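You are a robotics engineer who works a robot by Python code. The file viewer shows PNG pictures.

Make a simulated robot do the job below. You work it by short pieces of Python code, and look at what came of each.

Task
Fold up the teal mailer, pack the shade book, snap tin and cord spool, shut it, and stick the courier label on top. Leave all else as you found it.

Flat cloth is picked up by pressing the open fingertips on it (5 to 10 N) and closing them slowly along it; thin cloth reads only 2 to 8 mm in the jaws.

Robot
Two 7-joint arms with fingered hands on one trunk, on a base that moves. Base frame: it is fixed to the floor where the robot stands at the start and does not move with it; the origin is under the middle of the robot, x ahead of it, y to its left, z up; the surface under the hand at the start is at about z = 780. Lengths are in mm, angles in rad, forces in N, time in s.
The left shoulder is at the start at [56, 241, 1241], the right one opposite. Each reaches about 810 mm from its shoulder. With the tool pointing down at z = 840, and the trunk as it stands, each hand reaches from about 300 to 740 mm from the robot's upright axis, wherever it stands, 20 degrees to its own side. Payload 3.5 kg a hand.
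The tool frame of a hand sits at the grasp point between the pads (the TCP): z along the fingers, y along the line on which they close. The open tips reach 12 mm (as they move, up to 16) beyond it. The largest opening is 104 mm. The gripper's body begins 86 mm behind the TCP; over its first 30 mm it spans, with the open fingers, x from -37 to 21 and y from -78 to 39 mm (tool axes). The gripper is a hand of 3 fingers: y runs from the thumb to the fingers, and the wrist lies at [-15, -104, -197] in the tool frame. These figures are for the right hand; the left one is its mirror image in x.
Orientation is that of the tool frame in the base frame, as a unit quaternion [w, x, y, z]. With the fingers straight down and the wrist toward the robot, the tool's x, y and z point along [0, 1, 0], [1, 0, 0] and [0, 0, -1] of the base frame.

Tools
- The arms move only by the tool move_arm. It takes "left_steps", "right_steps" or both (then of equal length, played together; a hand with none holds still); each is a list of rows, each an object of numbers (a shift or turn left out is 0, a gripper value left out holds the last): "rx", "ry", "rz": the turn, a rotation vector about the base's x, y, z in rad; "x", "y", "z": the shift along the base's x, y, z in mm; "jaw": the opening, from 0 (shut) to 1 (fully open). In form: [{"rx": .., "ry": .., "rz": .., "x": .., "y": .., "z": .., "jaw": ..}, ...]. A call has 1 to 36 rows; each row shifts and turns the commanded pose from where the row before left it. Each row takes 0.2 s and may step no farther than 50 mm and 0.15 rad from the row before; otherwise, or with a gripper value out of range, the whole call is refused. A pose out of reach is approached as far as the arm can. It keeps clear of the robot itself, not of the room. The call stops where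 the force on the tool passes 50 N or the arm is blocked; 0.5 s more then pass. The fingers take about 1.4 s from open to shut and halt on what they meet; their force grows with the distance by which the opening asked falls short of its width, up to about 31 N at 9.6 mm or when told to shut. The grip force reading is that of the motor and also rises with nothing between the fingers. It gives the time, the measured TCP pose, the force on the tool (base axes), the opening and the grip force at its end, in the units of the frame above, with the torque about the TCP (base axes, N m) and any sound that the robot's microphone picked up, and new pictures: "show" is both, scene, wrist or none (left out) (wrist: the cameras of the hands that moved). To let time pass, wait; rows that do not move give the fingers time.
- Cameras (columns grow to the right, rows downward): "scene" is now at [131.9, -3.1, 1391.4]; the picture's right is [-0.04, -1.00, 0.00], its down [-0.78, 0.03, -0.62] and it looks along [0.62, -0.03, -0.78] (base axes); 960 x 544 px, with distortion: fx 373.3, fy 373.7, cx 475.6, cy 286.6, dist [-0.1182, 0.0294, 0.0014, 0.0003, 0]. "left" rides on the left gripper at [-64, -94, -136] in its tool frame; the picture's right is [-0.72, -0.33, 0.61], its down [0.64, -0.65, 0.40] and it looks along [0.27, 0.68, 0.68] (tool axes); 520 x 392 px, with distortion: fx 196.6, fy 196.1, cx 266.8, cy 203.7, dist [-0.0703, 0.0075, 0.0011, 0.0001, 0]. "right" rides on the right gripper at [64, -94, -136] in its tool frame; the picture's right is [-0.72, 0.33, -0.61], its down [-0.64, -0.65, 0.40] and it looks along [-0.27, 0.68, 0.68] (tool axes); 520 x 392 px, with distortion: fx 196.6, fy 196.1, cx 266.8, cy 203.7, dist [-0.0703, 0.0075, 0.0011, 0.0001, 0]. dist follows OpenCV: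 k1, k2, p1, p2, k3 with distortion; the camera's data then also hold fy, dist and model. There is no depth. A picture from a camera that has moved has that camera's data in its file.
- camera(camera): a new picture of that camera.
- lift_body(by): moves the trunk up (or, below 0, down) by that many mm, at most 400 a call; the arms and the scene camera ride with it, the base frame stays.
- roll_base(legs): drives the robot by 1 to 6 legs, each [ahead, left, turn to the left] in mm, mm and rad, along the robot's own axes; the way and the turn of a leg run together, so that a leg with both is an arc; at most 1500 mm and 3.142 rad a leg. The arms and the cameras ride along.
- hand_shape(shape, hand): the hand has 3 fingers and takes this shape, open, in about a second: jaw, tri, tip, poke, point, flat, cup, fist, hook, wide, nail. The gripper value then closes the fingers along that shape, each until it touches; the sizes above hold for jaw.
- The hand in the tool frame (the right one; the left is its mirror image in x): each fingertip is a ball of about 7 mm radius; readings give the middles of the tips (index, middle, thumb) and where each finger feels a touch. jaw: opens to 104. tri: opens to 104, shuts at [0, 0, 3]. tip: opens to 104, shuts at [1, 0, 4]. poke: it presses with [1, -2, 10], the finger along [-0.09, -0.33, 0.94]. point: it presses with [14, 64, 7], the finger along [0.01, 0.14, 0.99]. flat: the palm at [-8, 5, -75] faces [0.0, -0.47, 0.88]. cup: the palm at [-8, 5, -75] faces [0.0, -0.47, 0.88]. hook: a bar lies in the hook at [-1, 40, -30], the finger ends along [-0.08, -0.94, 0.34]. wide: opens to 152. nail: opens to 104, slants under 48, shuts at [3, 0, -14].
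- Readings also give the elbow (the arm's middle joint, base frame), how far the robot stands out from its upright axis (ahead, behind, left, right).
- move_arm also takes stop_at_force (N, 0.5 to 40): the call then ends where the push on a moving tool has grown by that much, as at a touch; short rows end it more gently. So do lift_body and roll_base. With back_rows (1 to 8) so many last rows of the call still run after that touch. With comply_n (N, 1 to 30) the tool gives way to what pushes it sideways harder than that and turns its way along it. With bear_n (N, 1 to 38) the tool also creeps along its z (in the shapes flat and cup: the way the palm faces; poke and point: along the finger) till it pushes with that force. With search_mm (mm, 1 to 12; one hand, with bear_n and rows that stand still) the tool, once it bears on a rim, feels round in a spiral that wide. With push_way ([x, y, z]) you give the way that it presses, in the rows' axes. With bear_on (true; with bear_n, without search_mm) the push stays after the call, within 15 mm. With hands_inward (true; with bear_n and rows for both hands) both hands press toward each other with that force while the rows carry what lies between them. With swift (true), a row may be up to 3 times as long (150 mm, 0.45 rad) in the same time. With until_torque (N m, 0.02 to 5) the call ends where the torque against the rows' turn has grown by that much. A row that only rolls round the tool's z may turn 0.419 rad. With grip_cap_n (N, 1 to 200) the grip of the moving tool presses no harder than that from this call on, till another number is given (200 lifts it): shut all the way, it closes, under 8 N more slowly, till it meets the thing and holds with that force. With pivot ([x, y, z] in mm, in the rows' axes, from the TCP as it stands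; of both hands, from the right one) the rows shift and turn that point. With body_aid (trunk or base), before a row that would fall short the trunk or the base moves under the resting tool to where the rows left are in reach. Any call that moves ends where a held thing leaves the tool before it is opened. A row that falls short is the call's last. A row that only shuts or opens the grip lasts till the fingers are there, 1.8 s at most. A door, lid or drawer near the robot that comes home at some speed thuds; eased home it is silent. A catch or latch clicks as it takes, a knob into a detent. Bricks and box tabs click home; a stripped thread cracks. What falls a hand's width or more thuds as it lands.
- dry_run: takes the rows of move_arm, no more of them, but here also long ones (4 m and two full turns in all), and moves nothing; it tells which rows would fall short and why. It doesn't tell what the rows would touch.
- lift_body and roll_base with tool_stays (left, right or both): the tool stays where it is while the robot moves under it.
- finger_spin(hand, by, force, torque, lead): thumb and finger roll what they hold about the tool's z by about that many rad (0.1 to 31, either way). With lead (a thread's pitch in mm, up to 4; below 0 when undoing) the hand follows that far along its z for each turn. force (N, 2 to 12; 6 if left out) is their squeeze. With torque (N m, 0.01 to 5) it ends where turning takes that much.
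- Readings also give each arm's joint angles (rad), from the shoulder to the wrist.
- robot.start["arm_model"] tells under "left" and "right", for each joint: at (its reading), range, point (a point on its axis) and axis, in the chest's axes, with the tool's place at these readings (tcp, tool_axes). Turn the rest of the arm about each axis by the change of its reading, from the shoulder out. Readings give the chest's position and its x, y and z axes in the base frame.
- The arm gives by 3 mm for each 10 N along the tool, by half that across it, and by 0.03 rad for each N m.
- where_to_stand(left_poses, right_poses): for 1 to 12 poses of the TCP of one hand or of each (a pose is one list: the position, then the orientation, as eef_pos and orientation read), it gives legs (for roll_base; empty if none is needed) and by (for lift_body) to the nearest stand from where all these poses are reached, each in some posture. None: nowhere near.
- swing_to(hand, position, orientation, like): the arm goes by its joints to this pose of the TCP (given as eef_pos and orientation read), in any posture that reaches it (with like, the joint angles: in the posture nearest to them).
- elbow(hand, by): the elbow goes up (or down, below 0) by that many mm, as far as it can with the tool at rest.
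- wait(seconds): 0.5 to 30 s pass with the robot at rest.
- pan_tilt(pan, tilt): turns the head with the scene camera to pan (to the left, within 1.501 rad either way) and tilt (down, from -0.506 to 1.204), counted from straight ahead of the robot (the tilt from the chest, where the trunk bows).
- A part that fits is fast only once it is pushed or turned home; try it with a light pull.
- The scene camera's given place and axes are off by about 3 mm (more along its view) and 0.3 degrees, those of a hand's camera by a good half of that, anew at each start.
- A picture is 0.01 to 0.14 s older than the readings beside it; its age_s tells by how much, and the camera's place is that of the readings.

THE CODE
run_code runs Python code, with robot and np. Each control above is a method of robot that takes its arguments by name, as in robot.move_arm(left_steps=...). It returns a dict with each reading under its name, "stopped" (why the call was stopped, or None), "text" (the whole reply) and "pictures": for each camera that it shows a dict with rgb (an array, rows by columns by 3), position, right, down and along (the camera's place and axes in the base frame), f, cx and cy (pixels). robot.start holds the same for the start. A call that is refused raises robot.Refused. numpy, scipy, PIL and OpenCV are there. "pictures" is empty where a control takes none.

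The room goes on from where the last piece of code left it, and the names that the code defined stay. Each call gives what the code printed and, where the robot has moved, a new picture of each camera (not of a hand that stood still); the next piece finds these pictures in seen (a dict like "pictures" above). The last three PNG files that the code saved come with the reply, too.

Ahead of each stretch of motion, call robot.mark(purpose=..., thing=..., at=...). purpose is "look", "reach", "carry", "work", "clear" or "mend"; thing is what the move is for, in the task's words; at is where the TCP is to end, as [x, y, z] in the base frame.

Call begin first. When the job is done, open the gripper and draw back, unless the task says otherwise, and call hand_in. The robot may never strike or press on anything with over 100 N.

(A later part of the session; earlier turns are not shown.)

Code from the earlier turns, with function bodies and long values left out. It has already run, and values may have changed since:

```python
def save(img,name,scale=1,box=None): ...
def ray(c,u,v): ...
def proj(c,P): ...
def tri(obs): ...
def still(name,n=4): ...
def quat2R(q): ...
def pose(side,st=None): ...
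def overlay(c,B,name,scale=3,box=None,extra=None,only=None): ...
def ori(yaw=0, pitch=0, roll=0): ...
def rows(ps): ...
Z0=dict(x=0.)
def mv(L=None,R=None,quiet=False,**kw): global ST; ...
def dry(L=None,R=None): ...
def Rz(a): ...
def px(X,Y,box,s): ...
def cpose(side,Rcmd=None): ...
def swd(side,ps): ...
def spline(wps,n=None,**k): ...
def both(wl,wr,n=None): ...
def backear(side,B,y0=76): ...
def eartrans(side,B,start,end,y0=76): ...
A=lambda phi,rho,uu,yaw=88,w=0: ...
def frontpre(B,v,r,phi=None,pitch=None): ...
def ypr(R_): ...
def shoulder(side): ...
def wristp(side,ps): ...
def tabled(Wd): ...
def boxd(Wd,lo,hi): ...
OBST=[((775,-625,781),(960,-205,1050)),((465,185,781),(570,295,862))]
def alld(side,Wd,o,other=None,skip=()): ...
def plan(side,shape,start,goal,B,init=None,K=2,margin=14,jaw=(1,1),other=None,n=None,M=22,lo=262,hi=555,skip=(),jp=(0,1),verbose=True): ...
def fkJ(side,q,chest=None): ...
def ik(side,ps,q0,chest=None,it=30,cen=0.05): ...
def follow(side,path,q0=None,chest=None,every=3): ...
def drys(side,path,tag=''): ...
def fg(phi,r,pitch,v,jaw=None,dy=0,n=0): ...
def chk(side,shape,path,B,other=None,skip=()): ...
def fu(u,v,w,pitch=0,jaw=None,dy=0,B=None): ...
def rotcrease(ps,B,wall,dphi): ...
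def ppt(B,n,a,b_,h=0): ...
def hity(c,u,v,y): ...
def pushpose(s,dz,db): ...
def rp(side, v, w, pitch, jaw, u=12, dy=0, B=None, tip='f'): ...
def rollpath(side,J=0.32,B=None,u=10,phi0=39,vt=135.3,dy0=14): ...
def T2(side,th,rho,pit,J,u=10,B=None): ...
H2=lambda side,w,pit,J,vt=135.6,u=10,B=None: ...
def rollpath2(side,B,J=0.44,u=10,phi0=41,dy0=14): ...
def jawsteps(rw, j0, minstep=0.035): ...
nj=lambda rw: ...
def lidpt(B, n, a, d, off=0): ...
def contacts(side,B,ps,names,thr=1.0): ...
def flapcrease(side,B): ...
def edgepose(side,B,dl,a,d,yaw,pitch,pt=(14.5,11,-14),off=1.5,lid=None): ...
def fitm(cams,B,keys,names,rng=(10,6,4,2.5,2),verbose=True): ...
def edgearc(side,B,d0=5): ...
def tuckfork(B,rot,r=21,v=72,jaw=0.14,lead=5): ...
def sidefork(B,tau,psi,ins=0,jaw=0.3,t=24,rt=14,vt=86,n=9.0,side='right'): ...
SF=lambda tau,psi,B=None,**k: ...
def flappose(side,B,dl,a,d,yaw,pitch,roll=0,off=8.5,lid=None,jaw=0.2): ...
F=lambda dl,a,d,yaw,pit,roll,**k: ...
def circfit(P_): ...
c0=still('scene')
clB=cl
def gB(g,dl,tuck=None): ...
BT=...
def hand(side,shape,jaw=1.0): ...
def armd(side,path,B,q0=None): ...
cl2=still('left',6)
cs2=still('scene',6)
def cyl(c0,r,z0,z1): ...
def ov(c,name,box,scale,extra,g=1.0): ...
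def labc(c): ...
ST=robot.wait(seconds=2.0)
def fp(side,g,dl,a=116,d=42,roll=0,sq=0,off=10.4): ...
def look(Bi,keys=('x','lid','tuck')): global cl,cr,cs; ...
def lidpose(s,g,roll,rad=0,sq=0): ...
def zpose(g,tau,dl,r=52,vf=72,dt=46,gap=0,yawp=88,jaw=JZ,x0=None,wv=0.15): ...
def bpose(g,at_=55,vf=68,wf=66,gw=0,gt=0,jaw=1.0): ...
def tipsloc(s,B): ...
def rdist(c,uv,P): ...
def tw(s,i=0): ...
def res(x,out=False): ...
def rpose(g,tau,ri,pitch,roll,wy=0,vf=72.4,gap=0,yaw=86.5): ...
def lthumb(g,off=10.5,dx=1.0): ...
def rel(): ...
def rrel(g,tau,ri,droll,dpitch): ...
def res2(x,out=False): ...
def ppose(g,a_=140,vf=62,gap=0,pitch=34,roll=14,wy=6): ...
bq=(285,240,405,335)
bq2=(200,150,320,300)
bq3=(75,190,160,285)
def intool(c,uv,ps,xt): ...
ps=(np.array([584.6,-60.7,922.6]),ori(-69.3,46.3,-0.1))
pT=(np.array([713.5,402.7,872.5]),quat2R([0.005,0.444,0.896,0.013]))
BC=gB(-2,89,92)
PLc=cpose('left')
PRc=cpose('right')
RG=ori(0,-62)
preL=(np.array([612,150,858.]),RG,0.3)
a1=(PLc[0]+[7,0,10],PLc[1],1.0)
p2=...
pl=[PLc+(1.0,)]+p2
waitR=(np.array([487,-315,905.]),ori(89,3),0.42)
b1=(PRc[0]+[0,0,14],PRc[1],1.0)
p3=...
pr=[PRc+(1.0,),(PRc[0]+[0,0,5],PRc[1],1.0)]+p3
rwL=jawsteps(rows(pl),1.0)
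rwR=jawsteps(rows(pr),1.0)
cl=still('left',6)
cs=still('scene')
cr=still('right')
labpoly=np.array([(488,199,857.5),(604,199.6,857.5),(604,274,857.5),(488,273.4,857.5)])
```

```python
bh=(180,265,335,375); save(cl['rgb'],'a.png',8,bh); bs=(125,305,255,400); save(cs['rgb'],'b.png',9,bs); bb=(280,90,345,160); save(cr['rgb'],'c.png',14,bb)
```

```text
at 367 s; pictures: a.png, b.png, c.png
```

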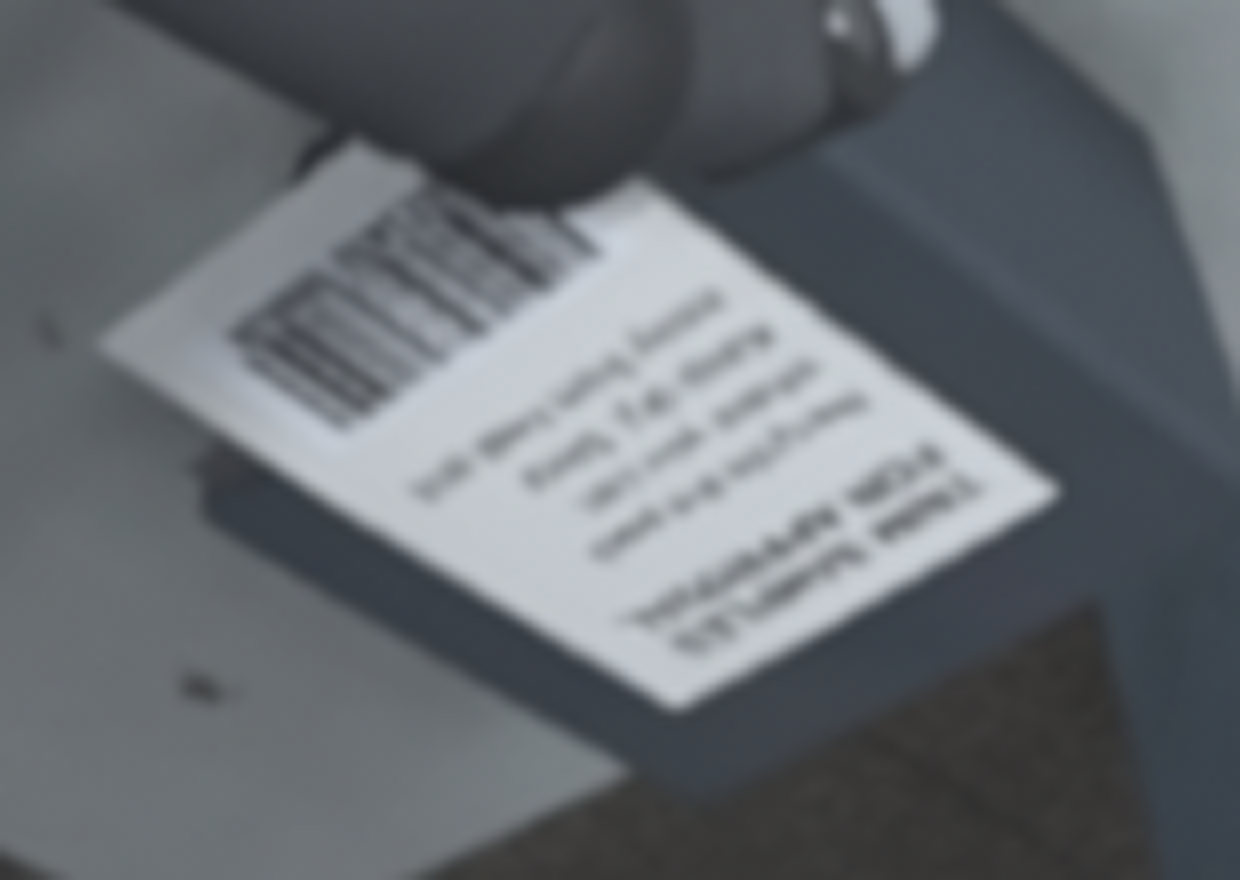

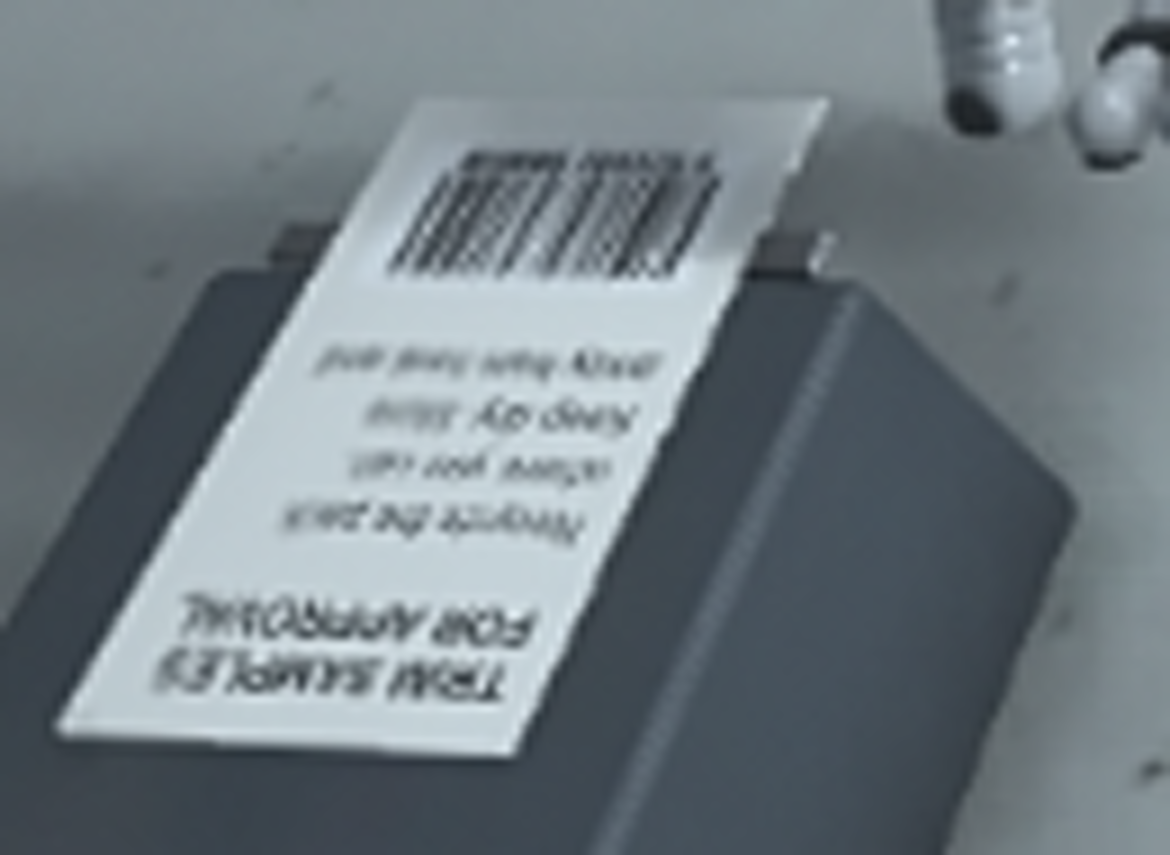

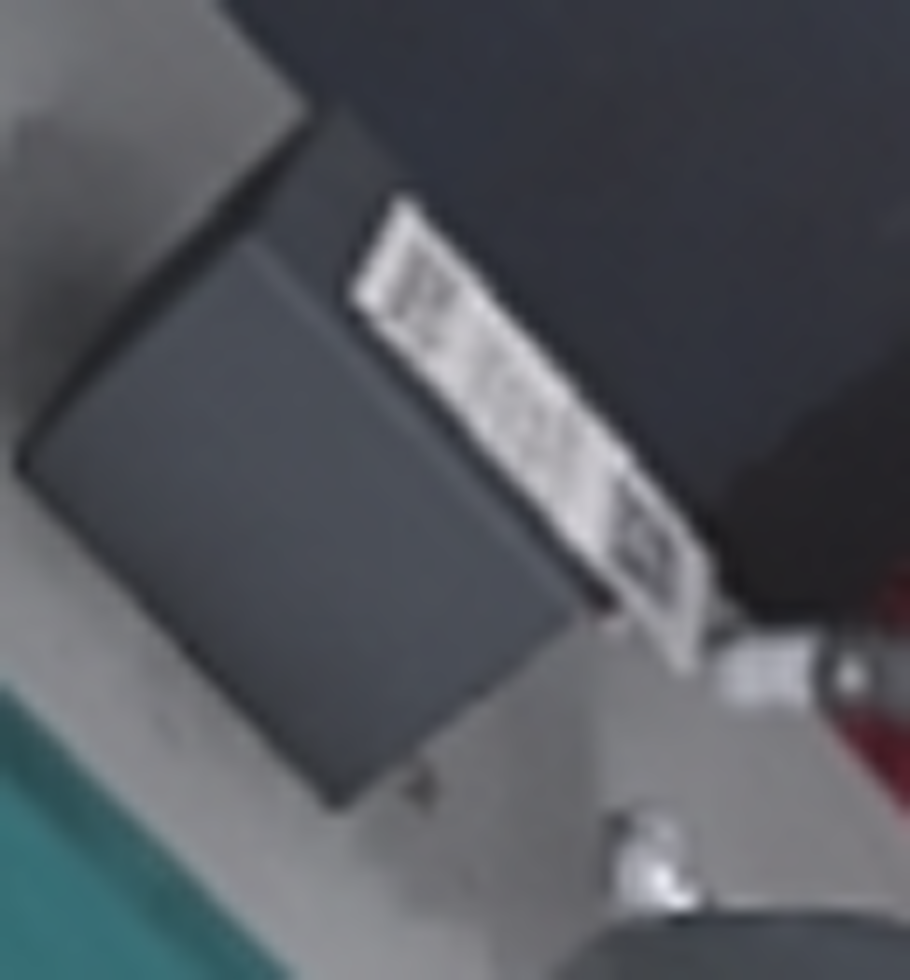

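```python
def T(*o): r=tri(list(o)); return r[0].round(1),np.round(r[1],1)
print('far left ',T((cl,*px(93,345,bh,8)),(cs,*px(417,99,bs,9))),T((cl,*px(93,345,bh,8)),(cs,*px(417,99,bs,9)),(cr,*px(712,565,bb,14))))
print('near left',T((cl,*px(676,716,bh,8)),(cs,*px(53,738,bs,9))),T((cl,*px(676,716,bh,8)),(cr,*px(402,192,bb,14))))
print('near right',T((cl,*px(1066,491,bh,8)),(cs,*px(514,759,bs,9))),T((cl,*px(1066,491,bh,8)),(cr,*px(347,300,bb,14))))
print('far right',T((cs,*px(833,97,bs,9)),(cr,*px(692,678,bb,14))),T((cs,*px(833,97,bs,9)),(clB,*px(483,337,(280,350),10))))
print('bar right',T((cs,*px(832,232,bs,9)),(cr,*px(622,622,bb,14))),'bar left',T((cs,*px(288,225,bs,9)),(cl,*px(190,468,bh,8))))
# the hand's own thumb tip as a check on the head camera
p,R_=pose('left'); th=p+R_@np.array(ST['left_fingertips'][2]); print(th,(proj(cs,th[None])[0]-[125,305]+.5)*9,(proj(cr,th[None])[0]-[280,90]+.5)*14)
```

```text
far left  (array([607.6, 282.3, 851.6]), array([0.8, 0.8])) (array([607.2, 282.4, 851.7]), array([0.7, 0.9, 0.7]))
near left (array([491.6, 280.2, 854.7]), array([1.3, 1.3])) (array([489.4, 283.4, 854.2]), array([0.2, 0.2]))
near right (array([490.9, 201.7, 854.4]), array([0., 0.])) (array([489.6, 202.5, 852.9]), array([0.4, 0.4]))
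far right (array([603.5, 199.2, 855.8]), array([1.8, 1.8])) (array([606.9, 201.3, 854. ]), array([0.1, 0.1]))
bar right (array([579.7, 188.9, 855. ]), array([0.6, 0.6])) bar left (array([582.1, 292.4, 852.2]), array([0.8, 0.8]))
[597.5 152.2 877.5] [1015.    66.2] [756. 686.]
at 367 s; pictures: none, as the robot has not moved
```

```python
P0=cpose('left'); print(P0[0])
g=(np.array([595.8,241.5,854.7]),RG)
p2=spline([P0,(np.array([602,185,855.5]),RG),(np.array([596.5,220,854.7]),RG),g],6)
robot.mark(purpose='reach',thing='courier label',at=[596,242,855])
mv(L=rows(p2)); print(ST['left_fingertips'],ST.get('left_touch'))
cl=still('left'); cs=still('scene'); cr=still('right')
labpoly=np.array([(490,202,853.7),(606.7,201.5,853.7),(607,281.5,853),(490.5,281,853.7)])
overlay(cl,None,'a.png',4,(170,150,430,392),extra=[labpoly]); overlay(cs,None,'b.png',6,(100,240,260,400),extra=[labpoly]); overlay(cr,None,'c.png',12,(280,85,365,165),extra=[labpoly])
```

```text
[611.  152.1 858.2]
t 369.0 stopped: None
left [596.8 241.  854.9] z-axis [-0.88, 0.0, -0.47] y-axis [0.47, 0.0, -0.88] F [-0.8, -0.6, 1.1] M [0.0, -0.02, 0.0] w 32.2 g 0.2 q [1.46, 0.84, -1.38, 0.99, 1.48, -1.87, 0.14] elbow [443.6, 267.2, 1078.6]
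right [ 487.  -315.   904.8] z-axis [0.0, 0.04, -1.0] y-axis [0.02, 1.0, 0.04] F [0.8, -0.3, -0.1] M [0.01, 0.04, 0.0] w 43.8 g 0.1 q [0.81, 0.91, -0.65, 2.37, 1.51, -1.36, -0.39] elbow [368.1, -649.3, 992.7]
  >> left joints allow a turn about the tool's z of: [0.698, -1.571]
[[-6.3, 21.4, 4.5], [10.9, 23.1, 3.2], [0.1, -23.4, 2.9]] None
at 369 s; pictures: scene, left, a.png, b.png, c.png
```

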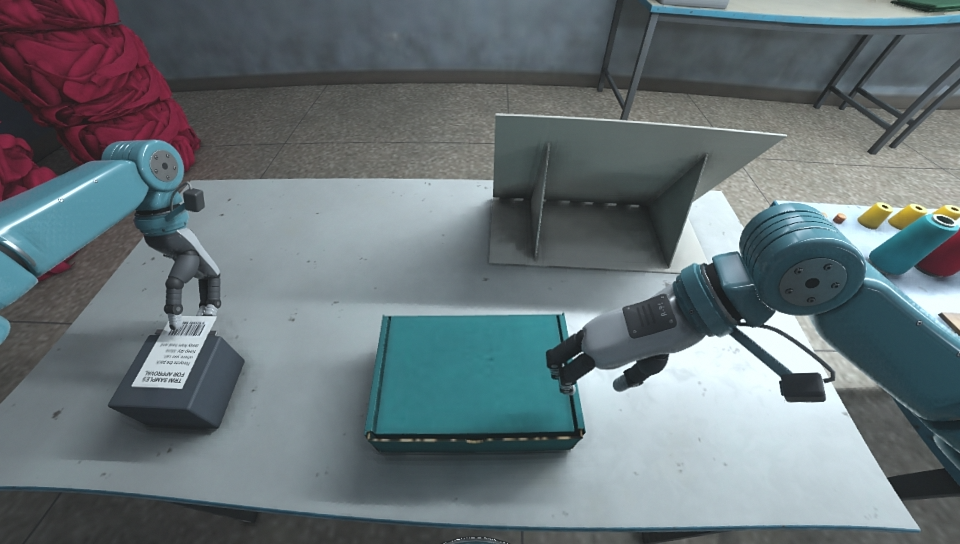

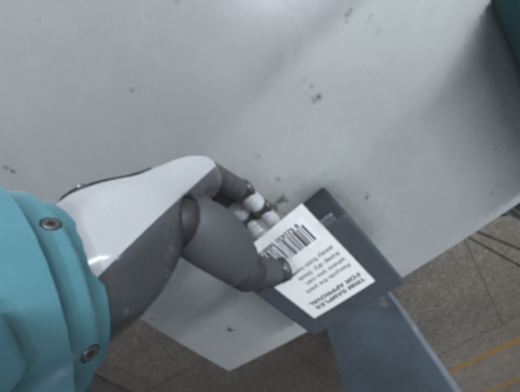

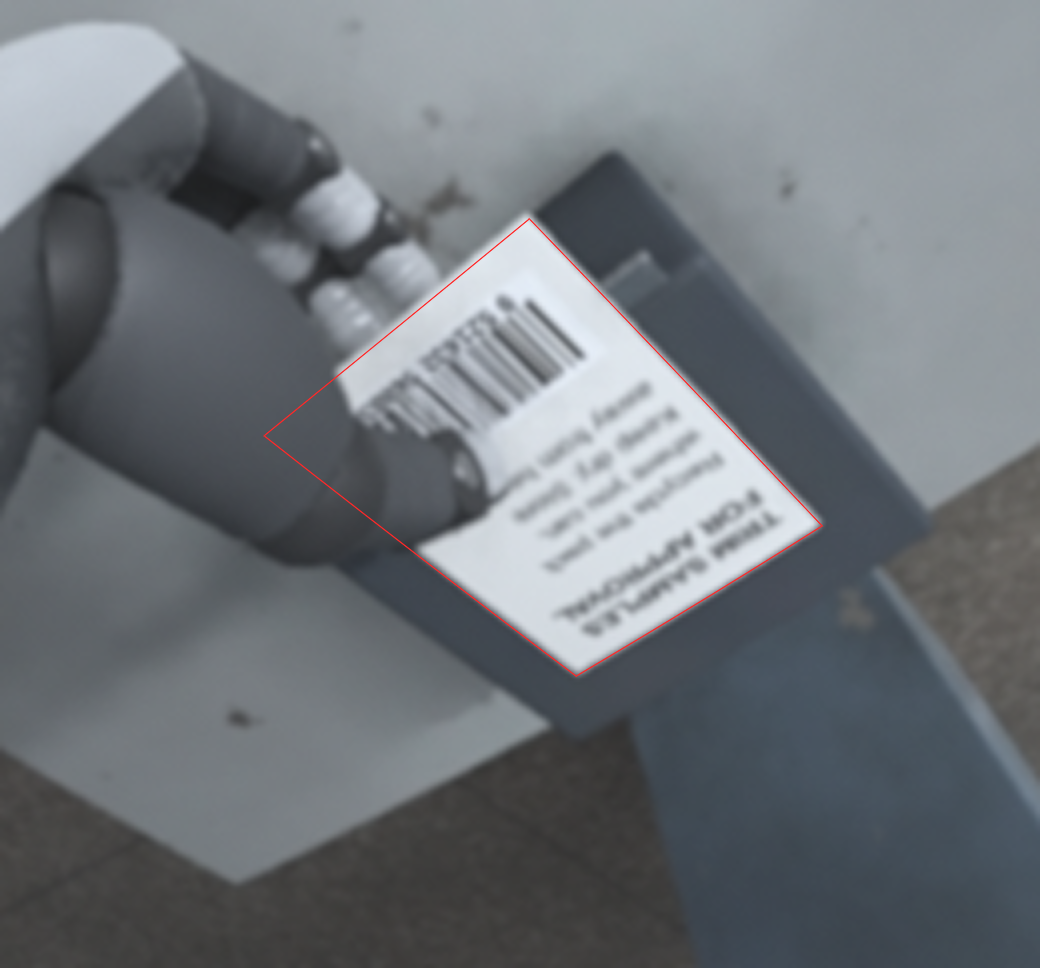

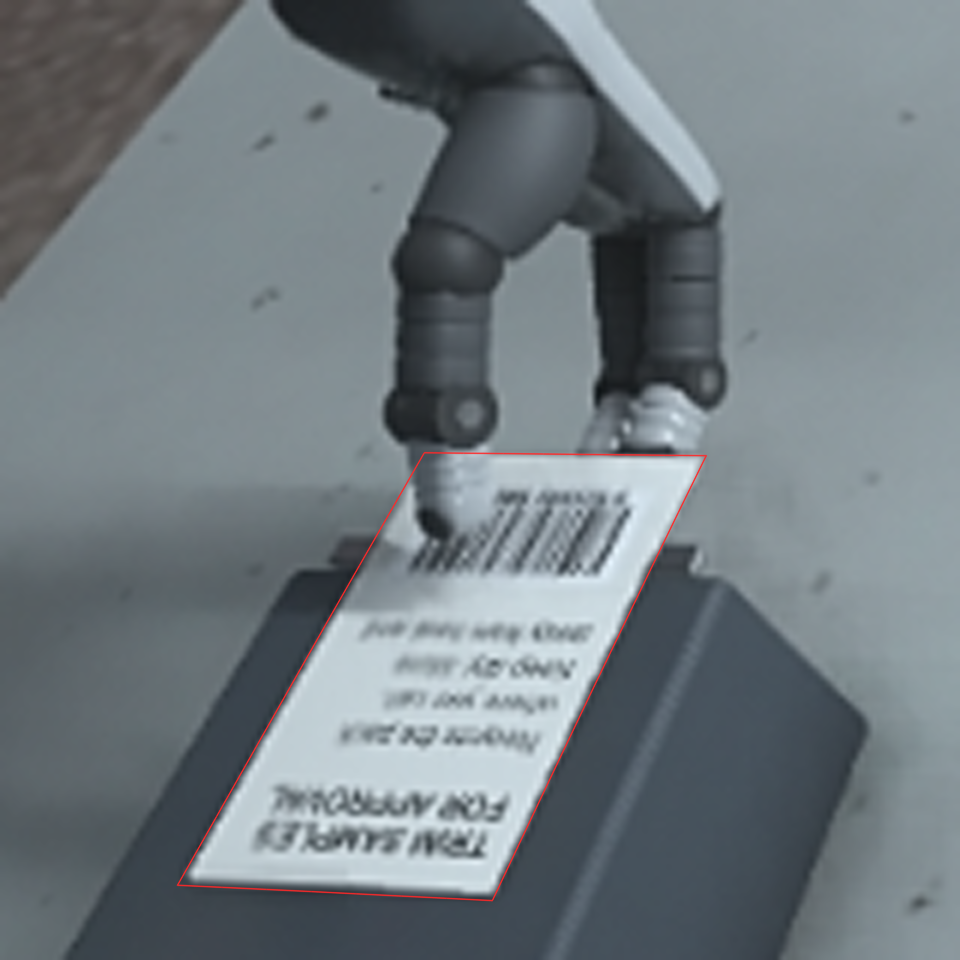

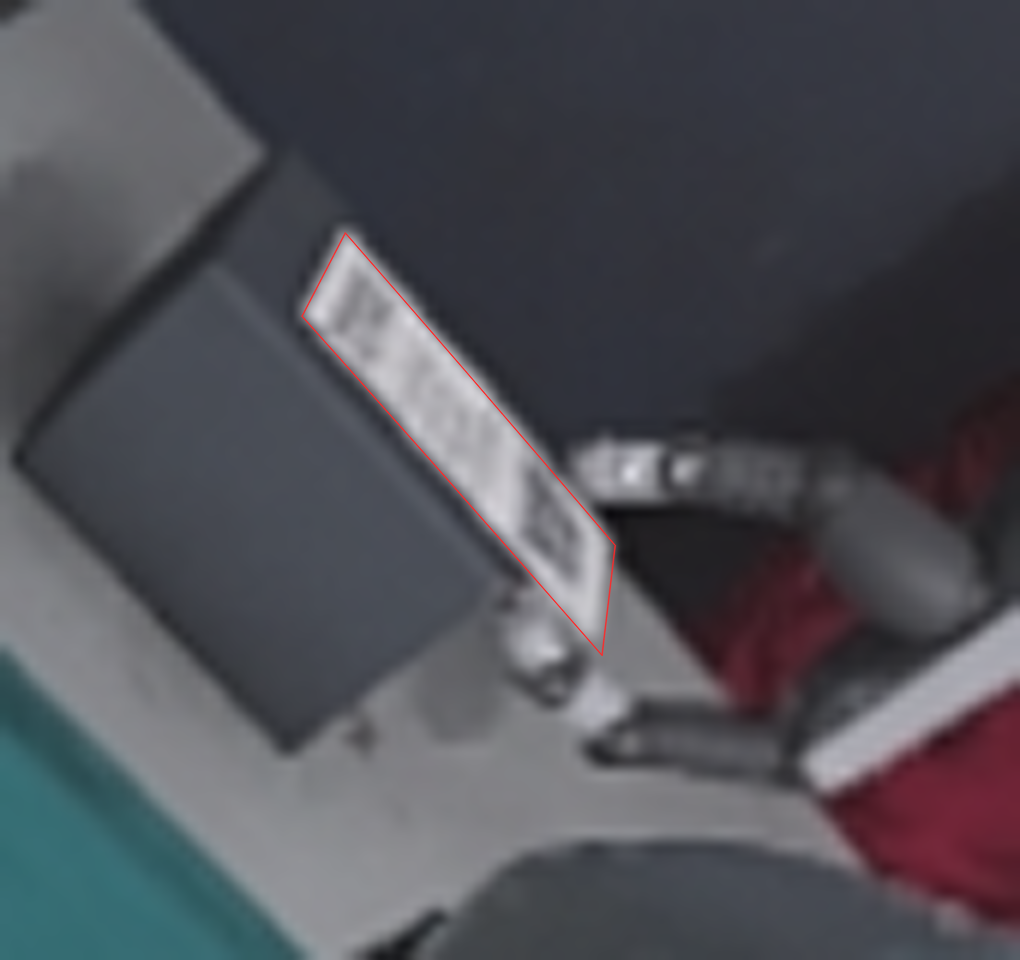

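```python
robot.mark(purpose='reach',thing='courier label',at=[595,241,855])
mv(L=[dict(x=-1.5),dict(jaw=0.0),Z0,Z0],grip_cap_n=12); print(ST['left_fingertips'],ST.get('left_touch'))
def lablook():
    global cl,cs,cr
    cl=still('left'); cs=still('scene'); cr=still('right')
    overlay(cl,None,'a.png',4,(170,150,430,392),extra=[labpoly]); overlay(cs,None,'b.png',6,(100,240,260,400),extra=[labpoly]); overlay(cr,None,'c.png',12,(280,80,365,160),extra=[labpoly])
lablook()
p,R_=pose('left'); print([(p+R_@np.array(t)).round(1) for t in (ST.get('left_touch') or []) if t is not None])
```

```text
t 371.5 stopped: None
left [593.6 241.6 856.1] z-axis [-0.88, 0.0, -0.47] y-axis [0.47, 0.0, -0.88] F [-1.2, -0.4, 2.6] M [-0.03, 0.06, 0.02] w 0.0 g 12.0 q [1.46, 0.85, -1.38, 1.0, 1.48, -1.87, 0.14] elbow [440.6, 265.0, 1080.2]
right [ 486.8 -315.1  904.8] z-axis [0.0, 0.04, -1.0] y-axis [0.02, 1.0, 0.04] F [0.4, -0.1, -0.2] M [0.0, 0.01, 0.0] w 43.8 g 0.0 q [0.81, 0.91, -0.65, 2.37, 1.51, -1.36, -0.39] elbow [368.1, -649.3, 992.7]
  >> left_mean force: [-0.74, -0.63, 1.88]
  >> left_touch: [[-5.4, -1.6, 1.6], [10.5, -0.9, 1.9], [-0.1, -2.6, 5.0]]
  >> right_mean force: [-0.28, 0.1, -0.37]
  >> left joints allow a turn about the tool's z of: [0.524, -1.571]
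[[-4.5, 3.9, 3.2], [9.6, 3.2, 3.6], [-0.2, -8.4, 3.3]] [[-5.4, -1.6, 1.6], [10.5, -0.9, 1.9], [-0.1, -2.6, 5.0]]
[array([591.4, 236.2, 856.7]), array([591.5, 252.1, 856. ]), array([588. , 241.5, 856. ])]
at 372 s; pictures: scene, left, a.png, b.png, c.png
```

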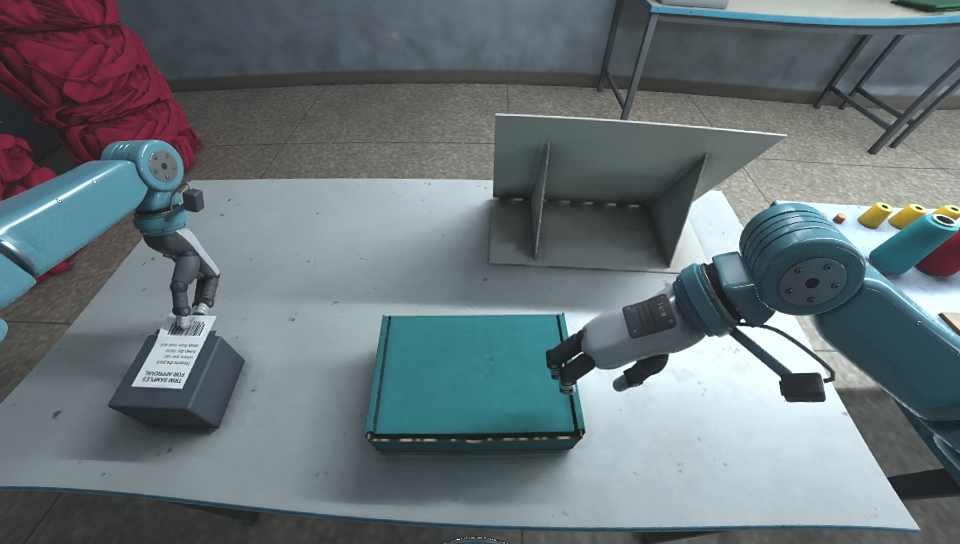

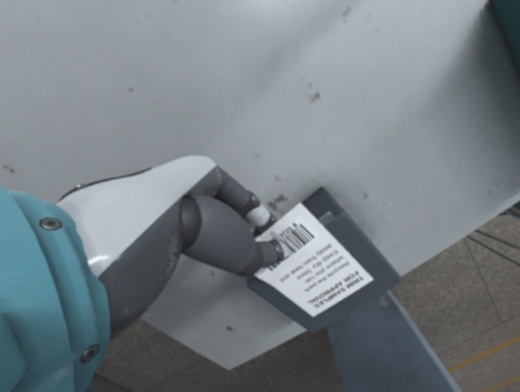

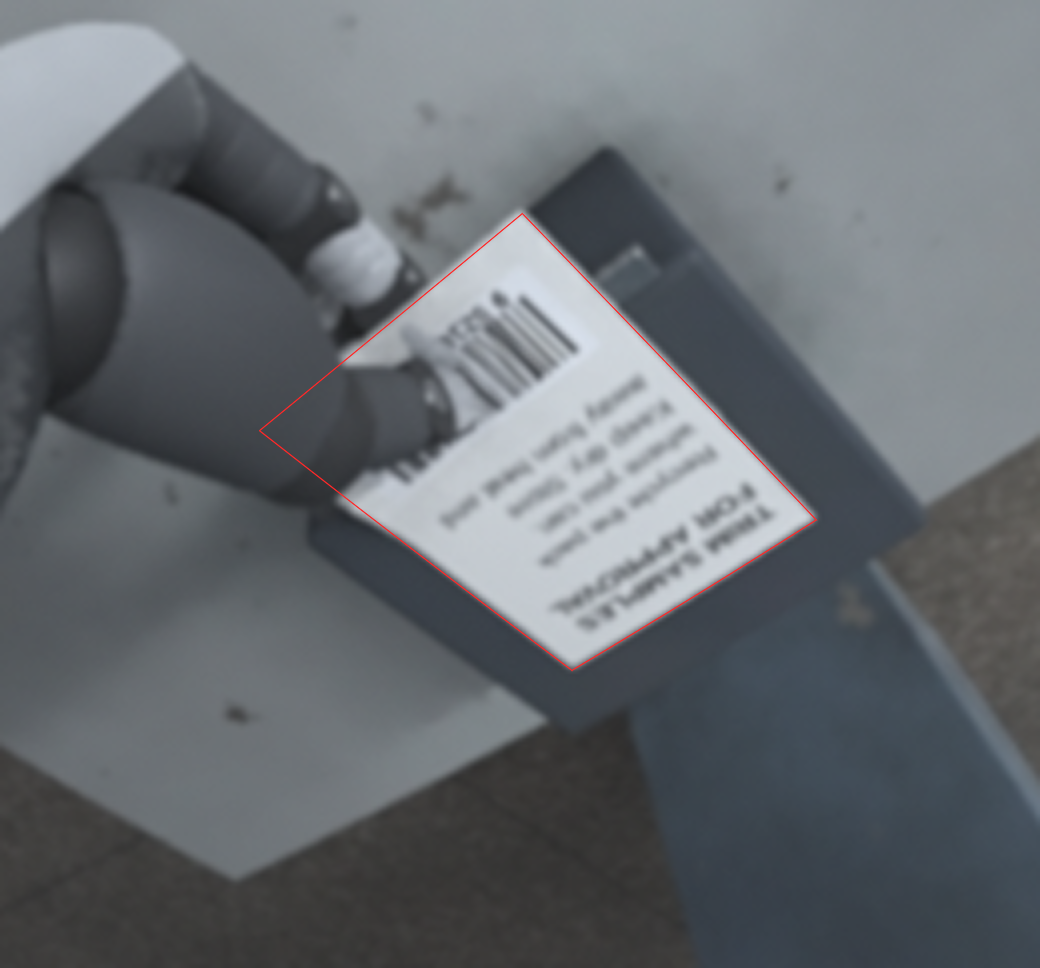

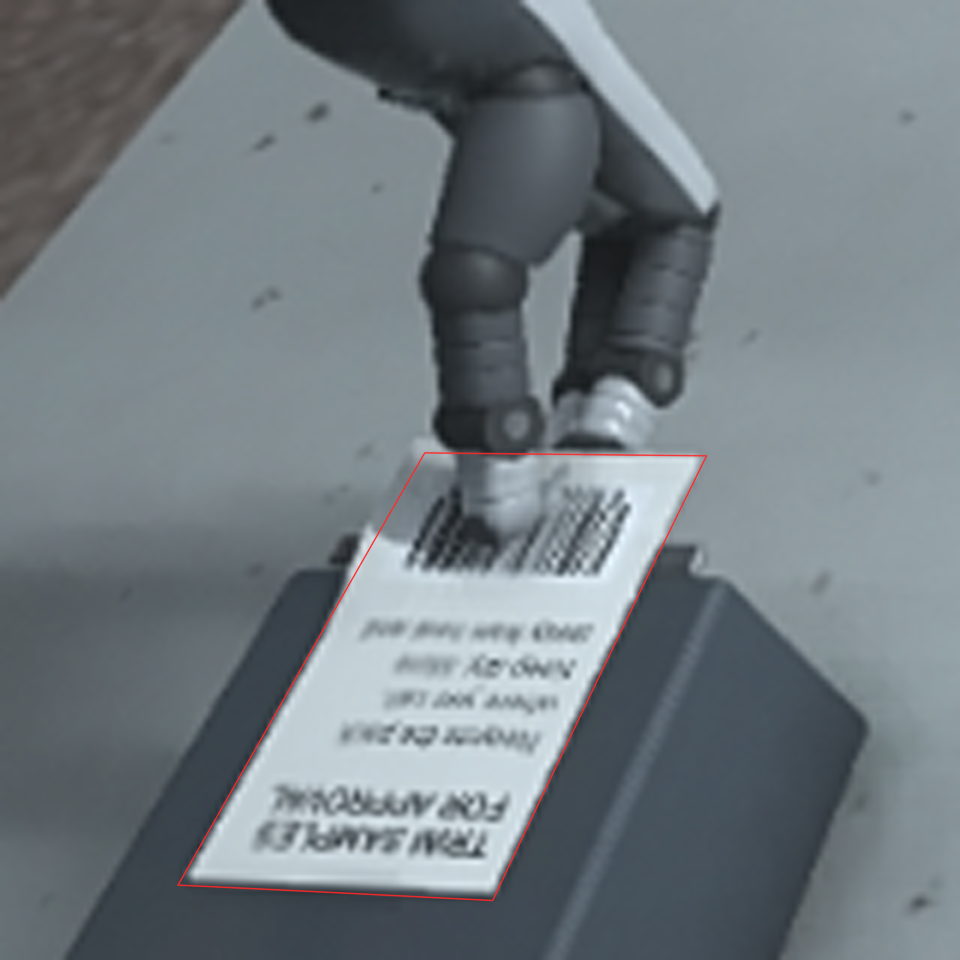

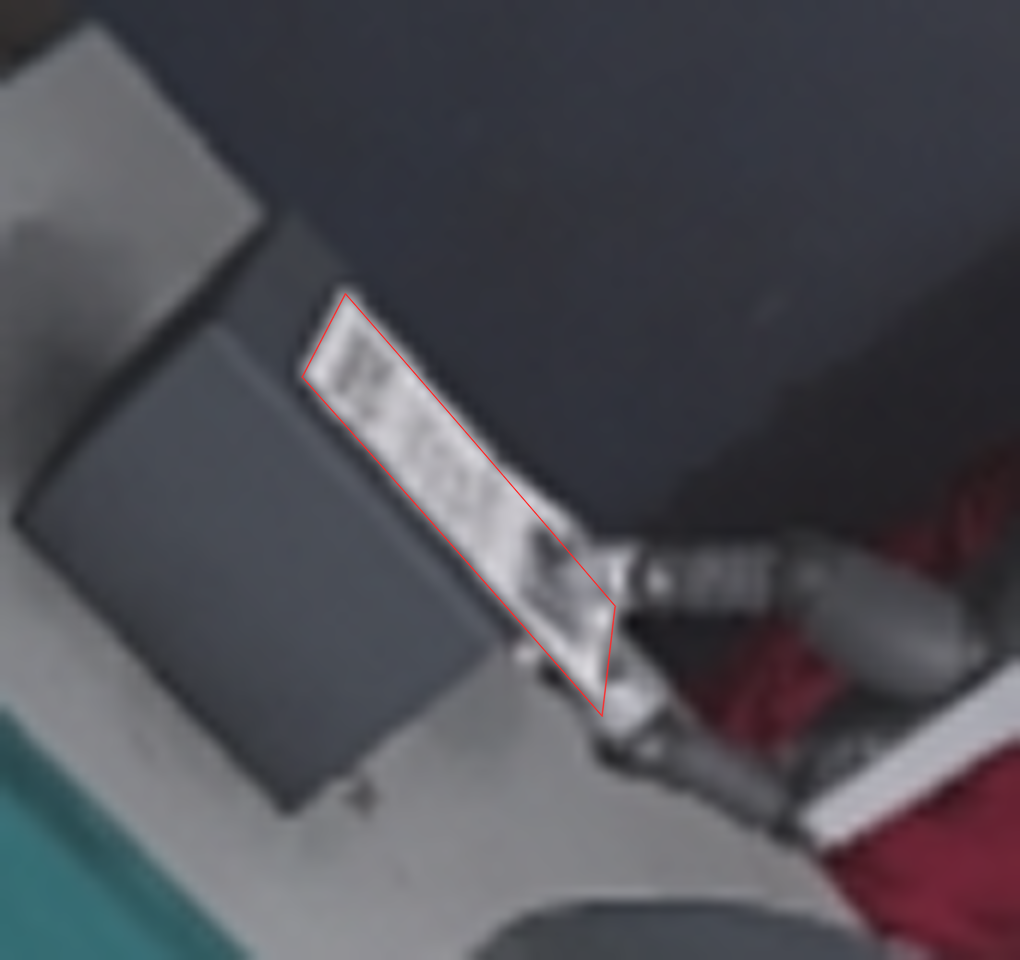

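```python
P0=cpose('left'); print(P0[0])
def peel(l,phi,pit): # l: length peeled
    return (P0[0]+np.array([-l*(1-np.cos(np.radians(phi)))*1.0,0,l*np.sin(np.radians(phi))]),ori(0,pit))
pp=[P0,peel(8,40,-61),peel(16,42,-58),peel(25,44,-55),peel(34,45,-52)]
robot.mark(purpose='work',thing='courier label',at=[float(v) for v in pp[-1][0].round()])
mv(L=rows(pp)+[Z0]*3,stop_at_force=8); print(ST['left_fingertips'],ST.get('left_touch')); lablook()
```

```text
[593.6 241.6 856.1]
t 372.9 stopped: stopped in row 3 (left hand): the force on the tool changed by as much as was asked; the commanded pose now lies on the row's line, as far along as the tool got
left [591.7 241.5 863.8] z-axis [-0.84, 0.0, -0.54] y-axis [0.54, -0.01, -0.84] F [-0.1, 0.9, -0.7] M [0.01, -0.02, 0.04] w 0.0 g 12.5 q [1.45, 0.93, -1.34, 1.15, 1.49, -1.84, 0.2] elbow [422.7, 283.5, 1085.0]
right [ 487.2 -314.8  904.8] z-axis [0.0, 0.04, -1.0] y-axis [0.02, 1.0, 0.04] F [-0.5, 0.7, -0.9] M [0.0, 0.02, -0.02] w 43.8 g 0.1 q [0.81, 0.91, -0.65, 2.37, 1.51, -1.36, -0.39] elbow [368.2, -648.7, 991.9]
  >> left_touch: [[-5.6, -0.2, 2.1], [10.2, -0.9, 3.7], [-0.1, -0.9, 3.5]]
  >> left joints allow a turn about the tool's z of: [0.873, -1.571]
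  >> stopped in row 3 (left hand): the force on the tool changed by as much as was asked; the commanded pose now lies on the row's line, as far along as the tool got
[[-6.5, 4.3, 3.2], [11.5, 3.6, 2.9], [-0.5, -5.8, 2.3]] [[-5.6, -0.2, 2.1], [10.2, -0.9, 3.7], [-0.1, -0.9, 3.5]]
at 373 s; pictures: scene, left, a.png, b.png, c.png
```

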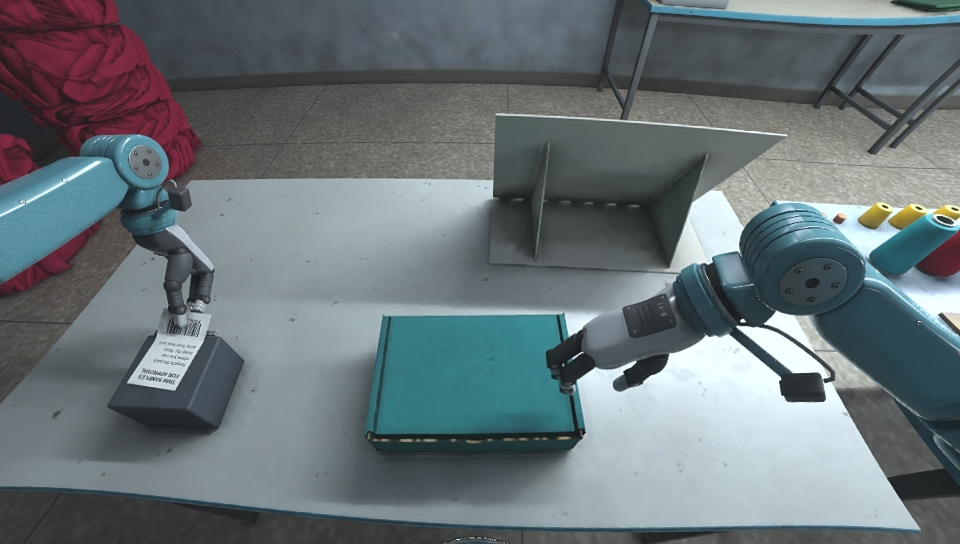

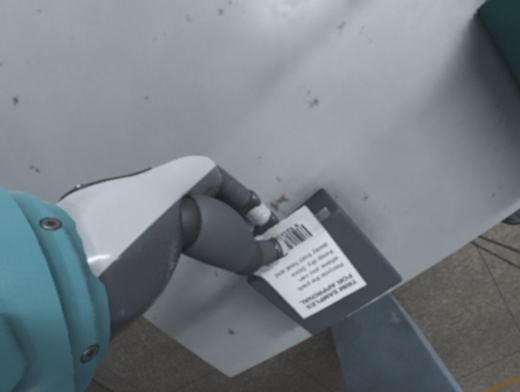

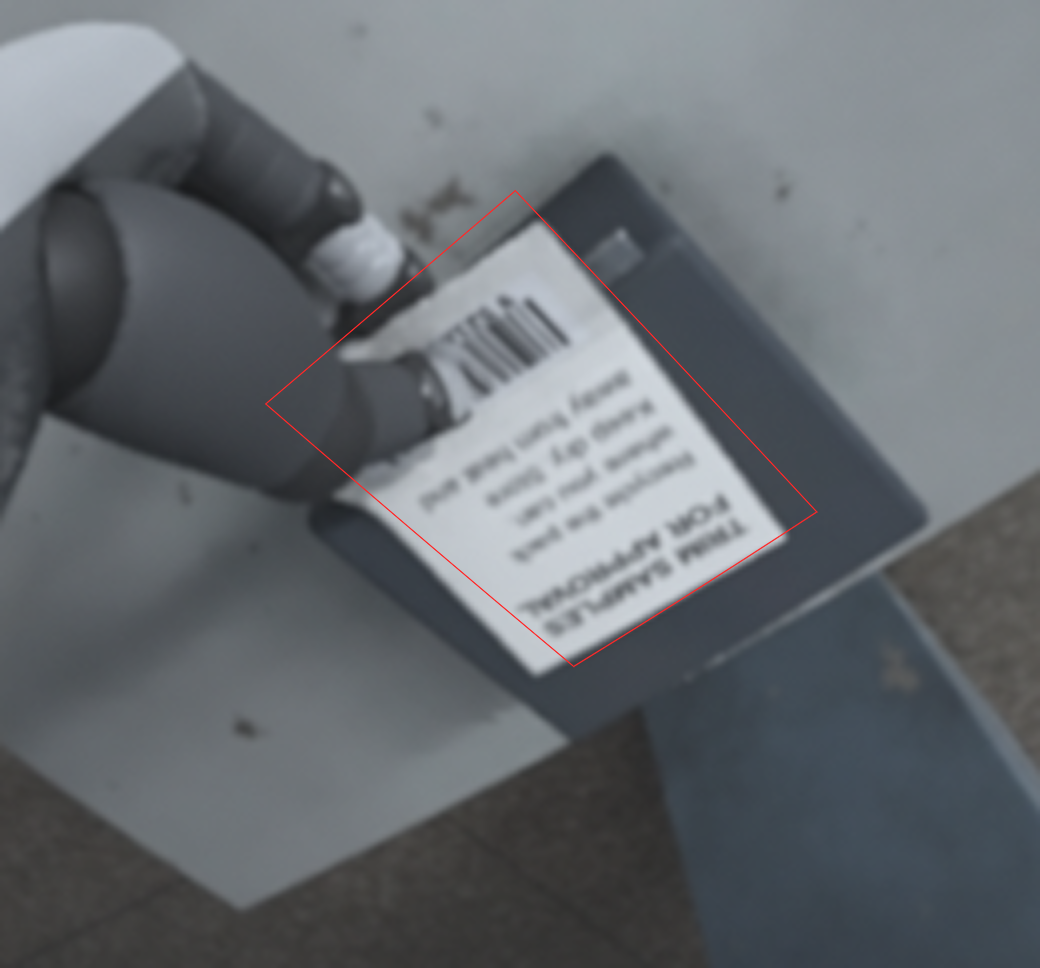

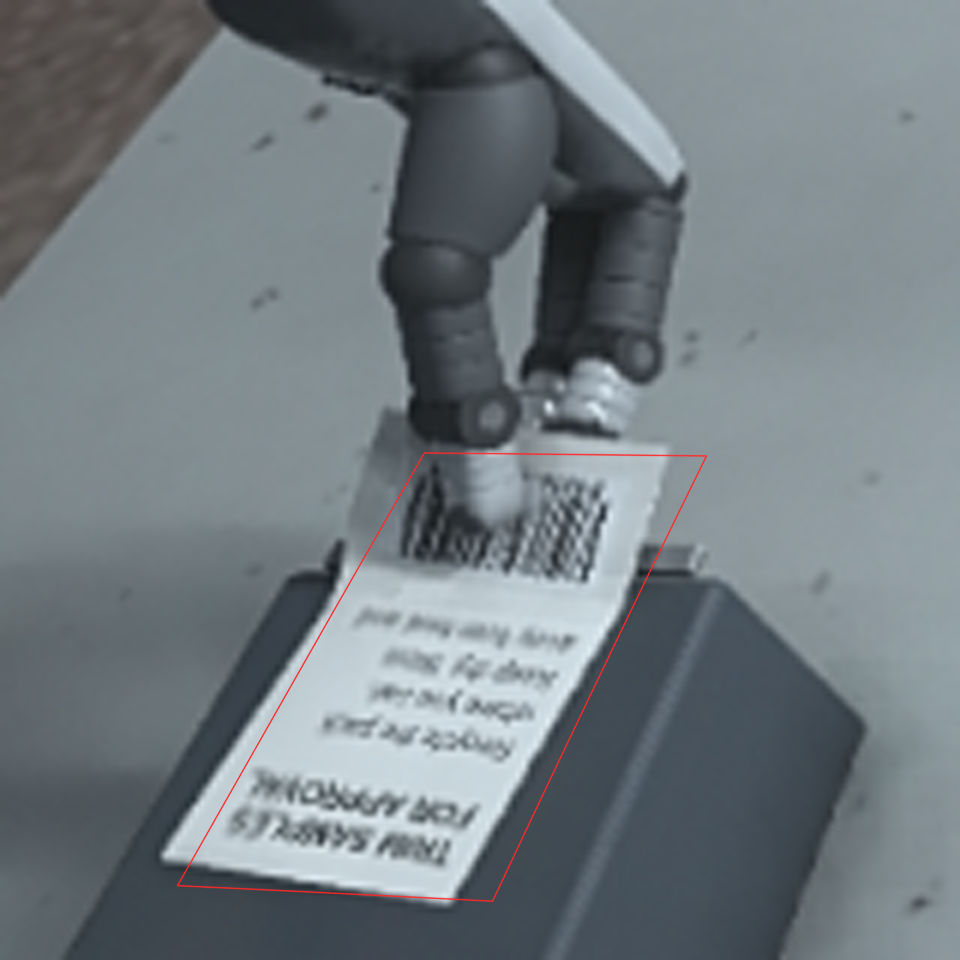

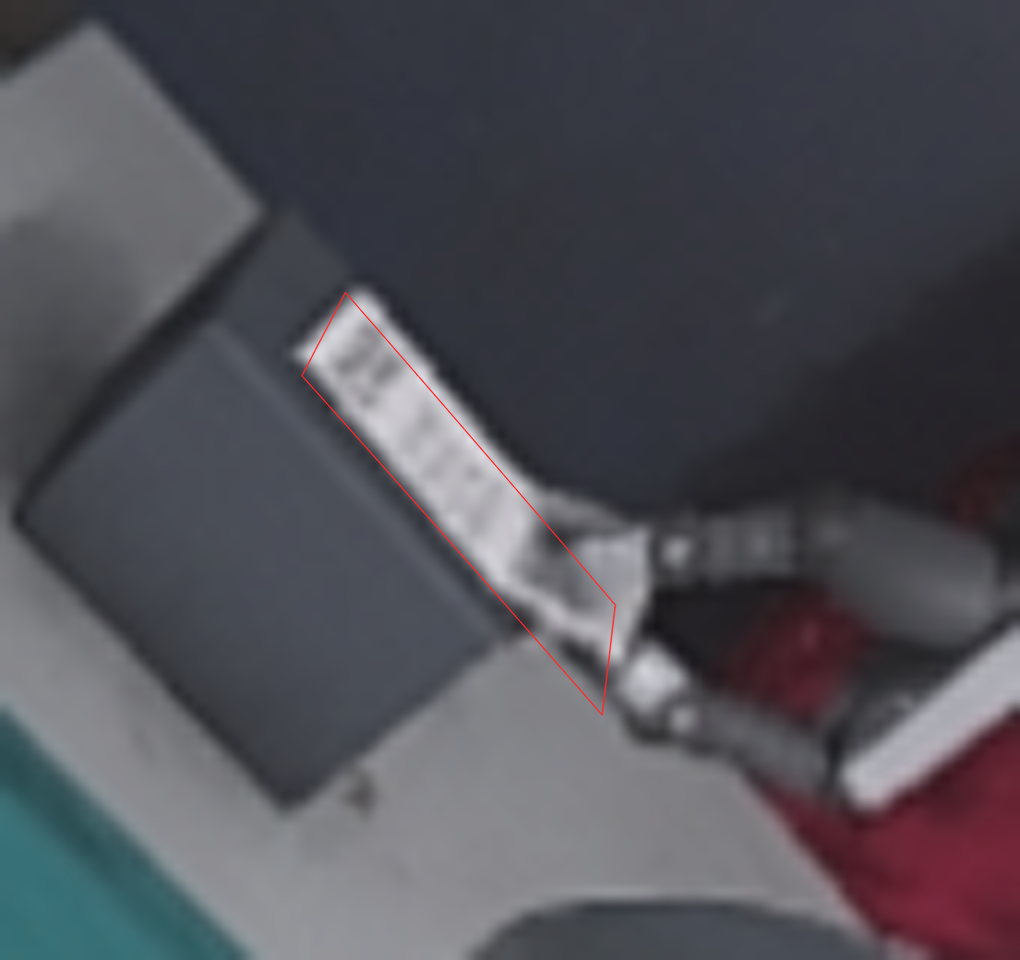

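```python
import inspect
lablook()
print(cpose('left'), cpose('right'))
```

```text
(array([591.7, 241.5, 863.8]), array([[ 0. ,  0.5, -0.8],
       [ 1. , -0. ,  0. ],
       [-0. , -0.8, -0.5]])) (array([ 487.2, -314.8,  904.8]), array([[-1.,  0.,  0.],
       [ 0.,  1.,  0.],
       [-0.,  0., -1.]]))
at 373 s; pictures: scene, a.png, b.png, c.png
```

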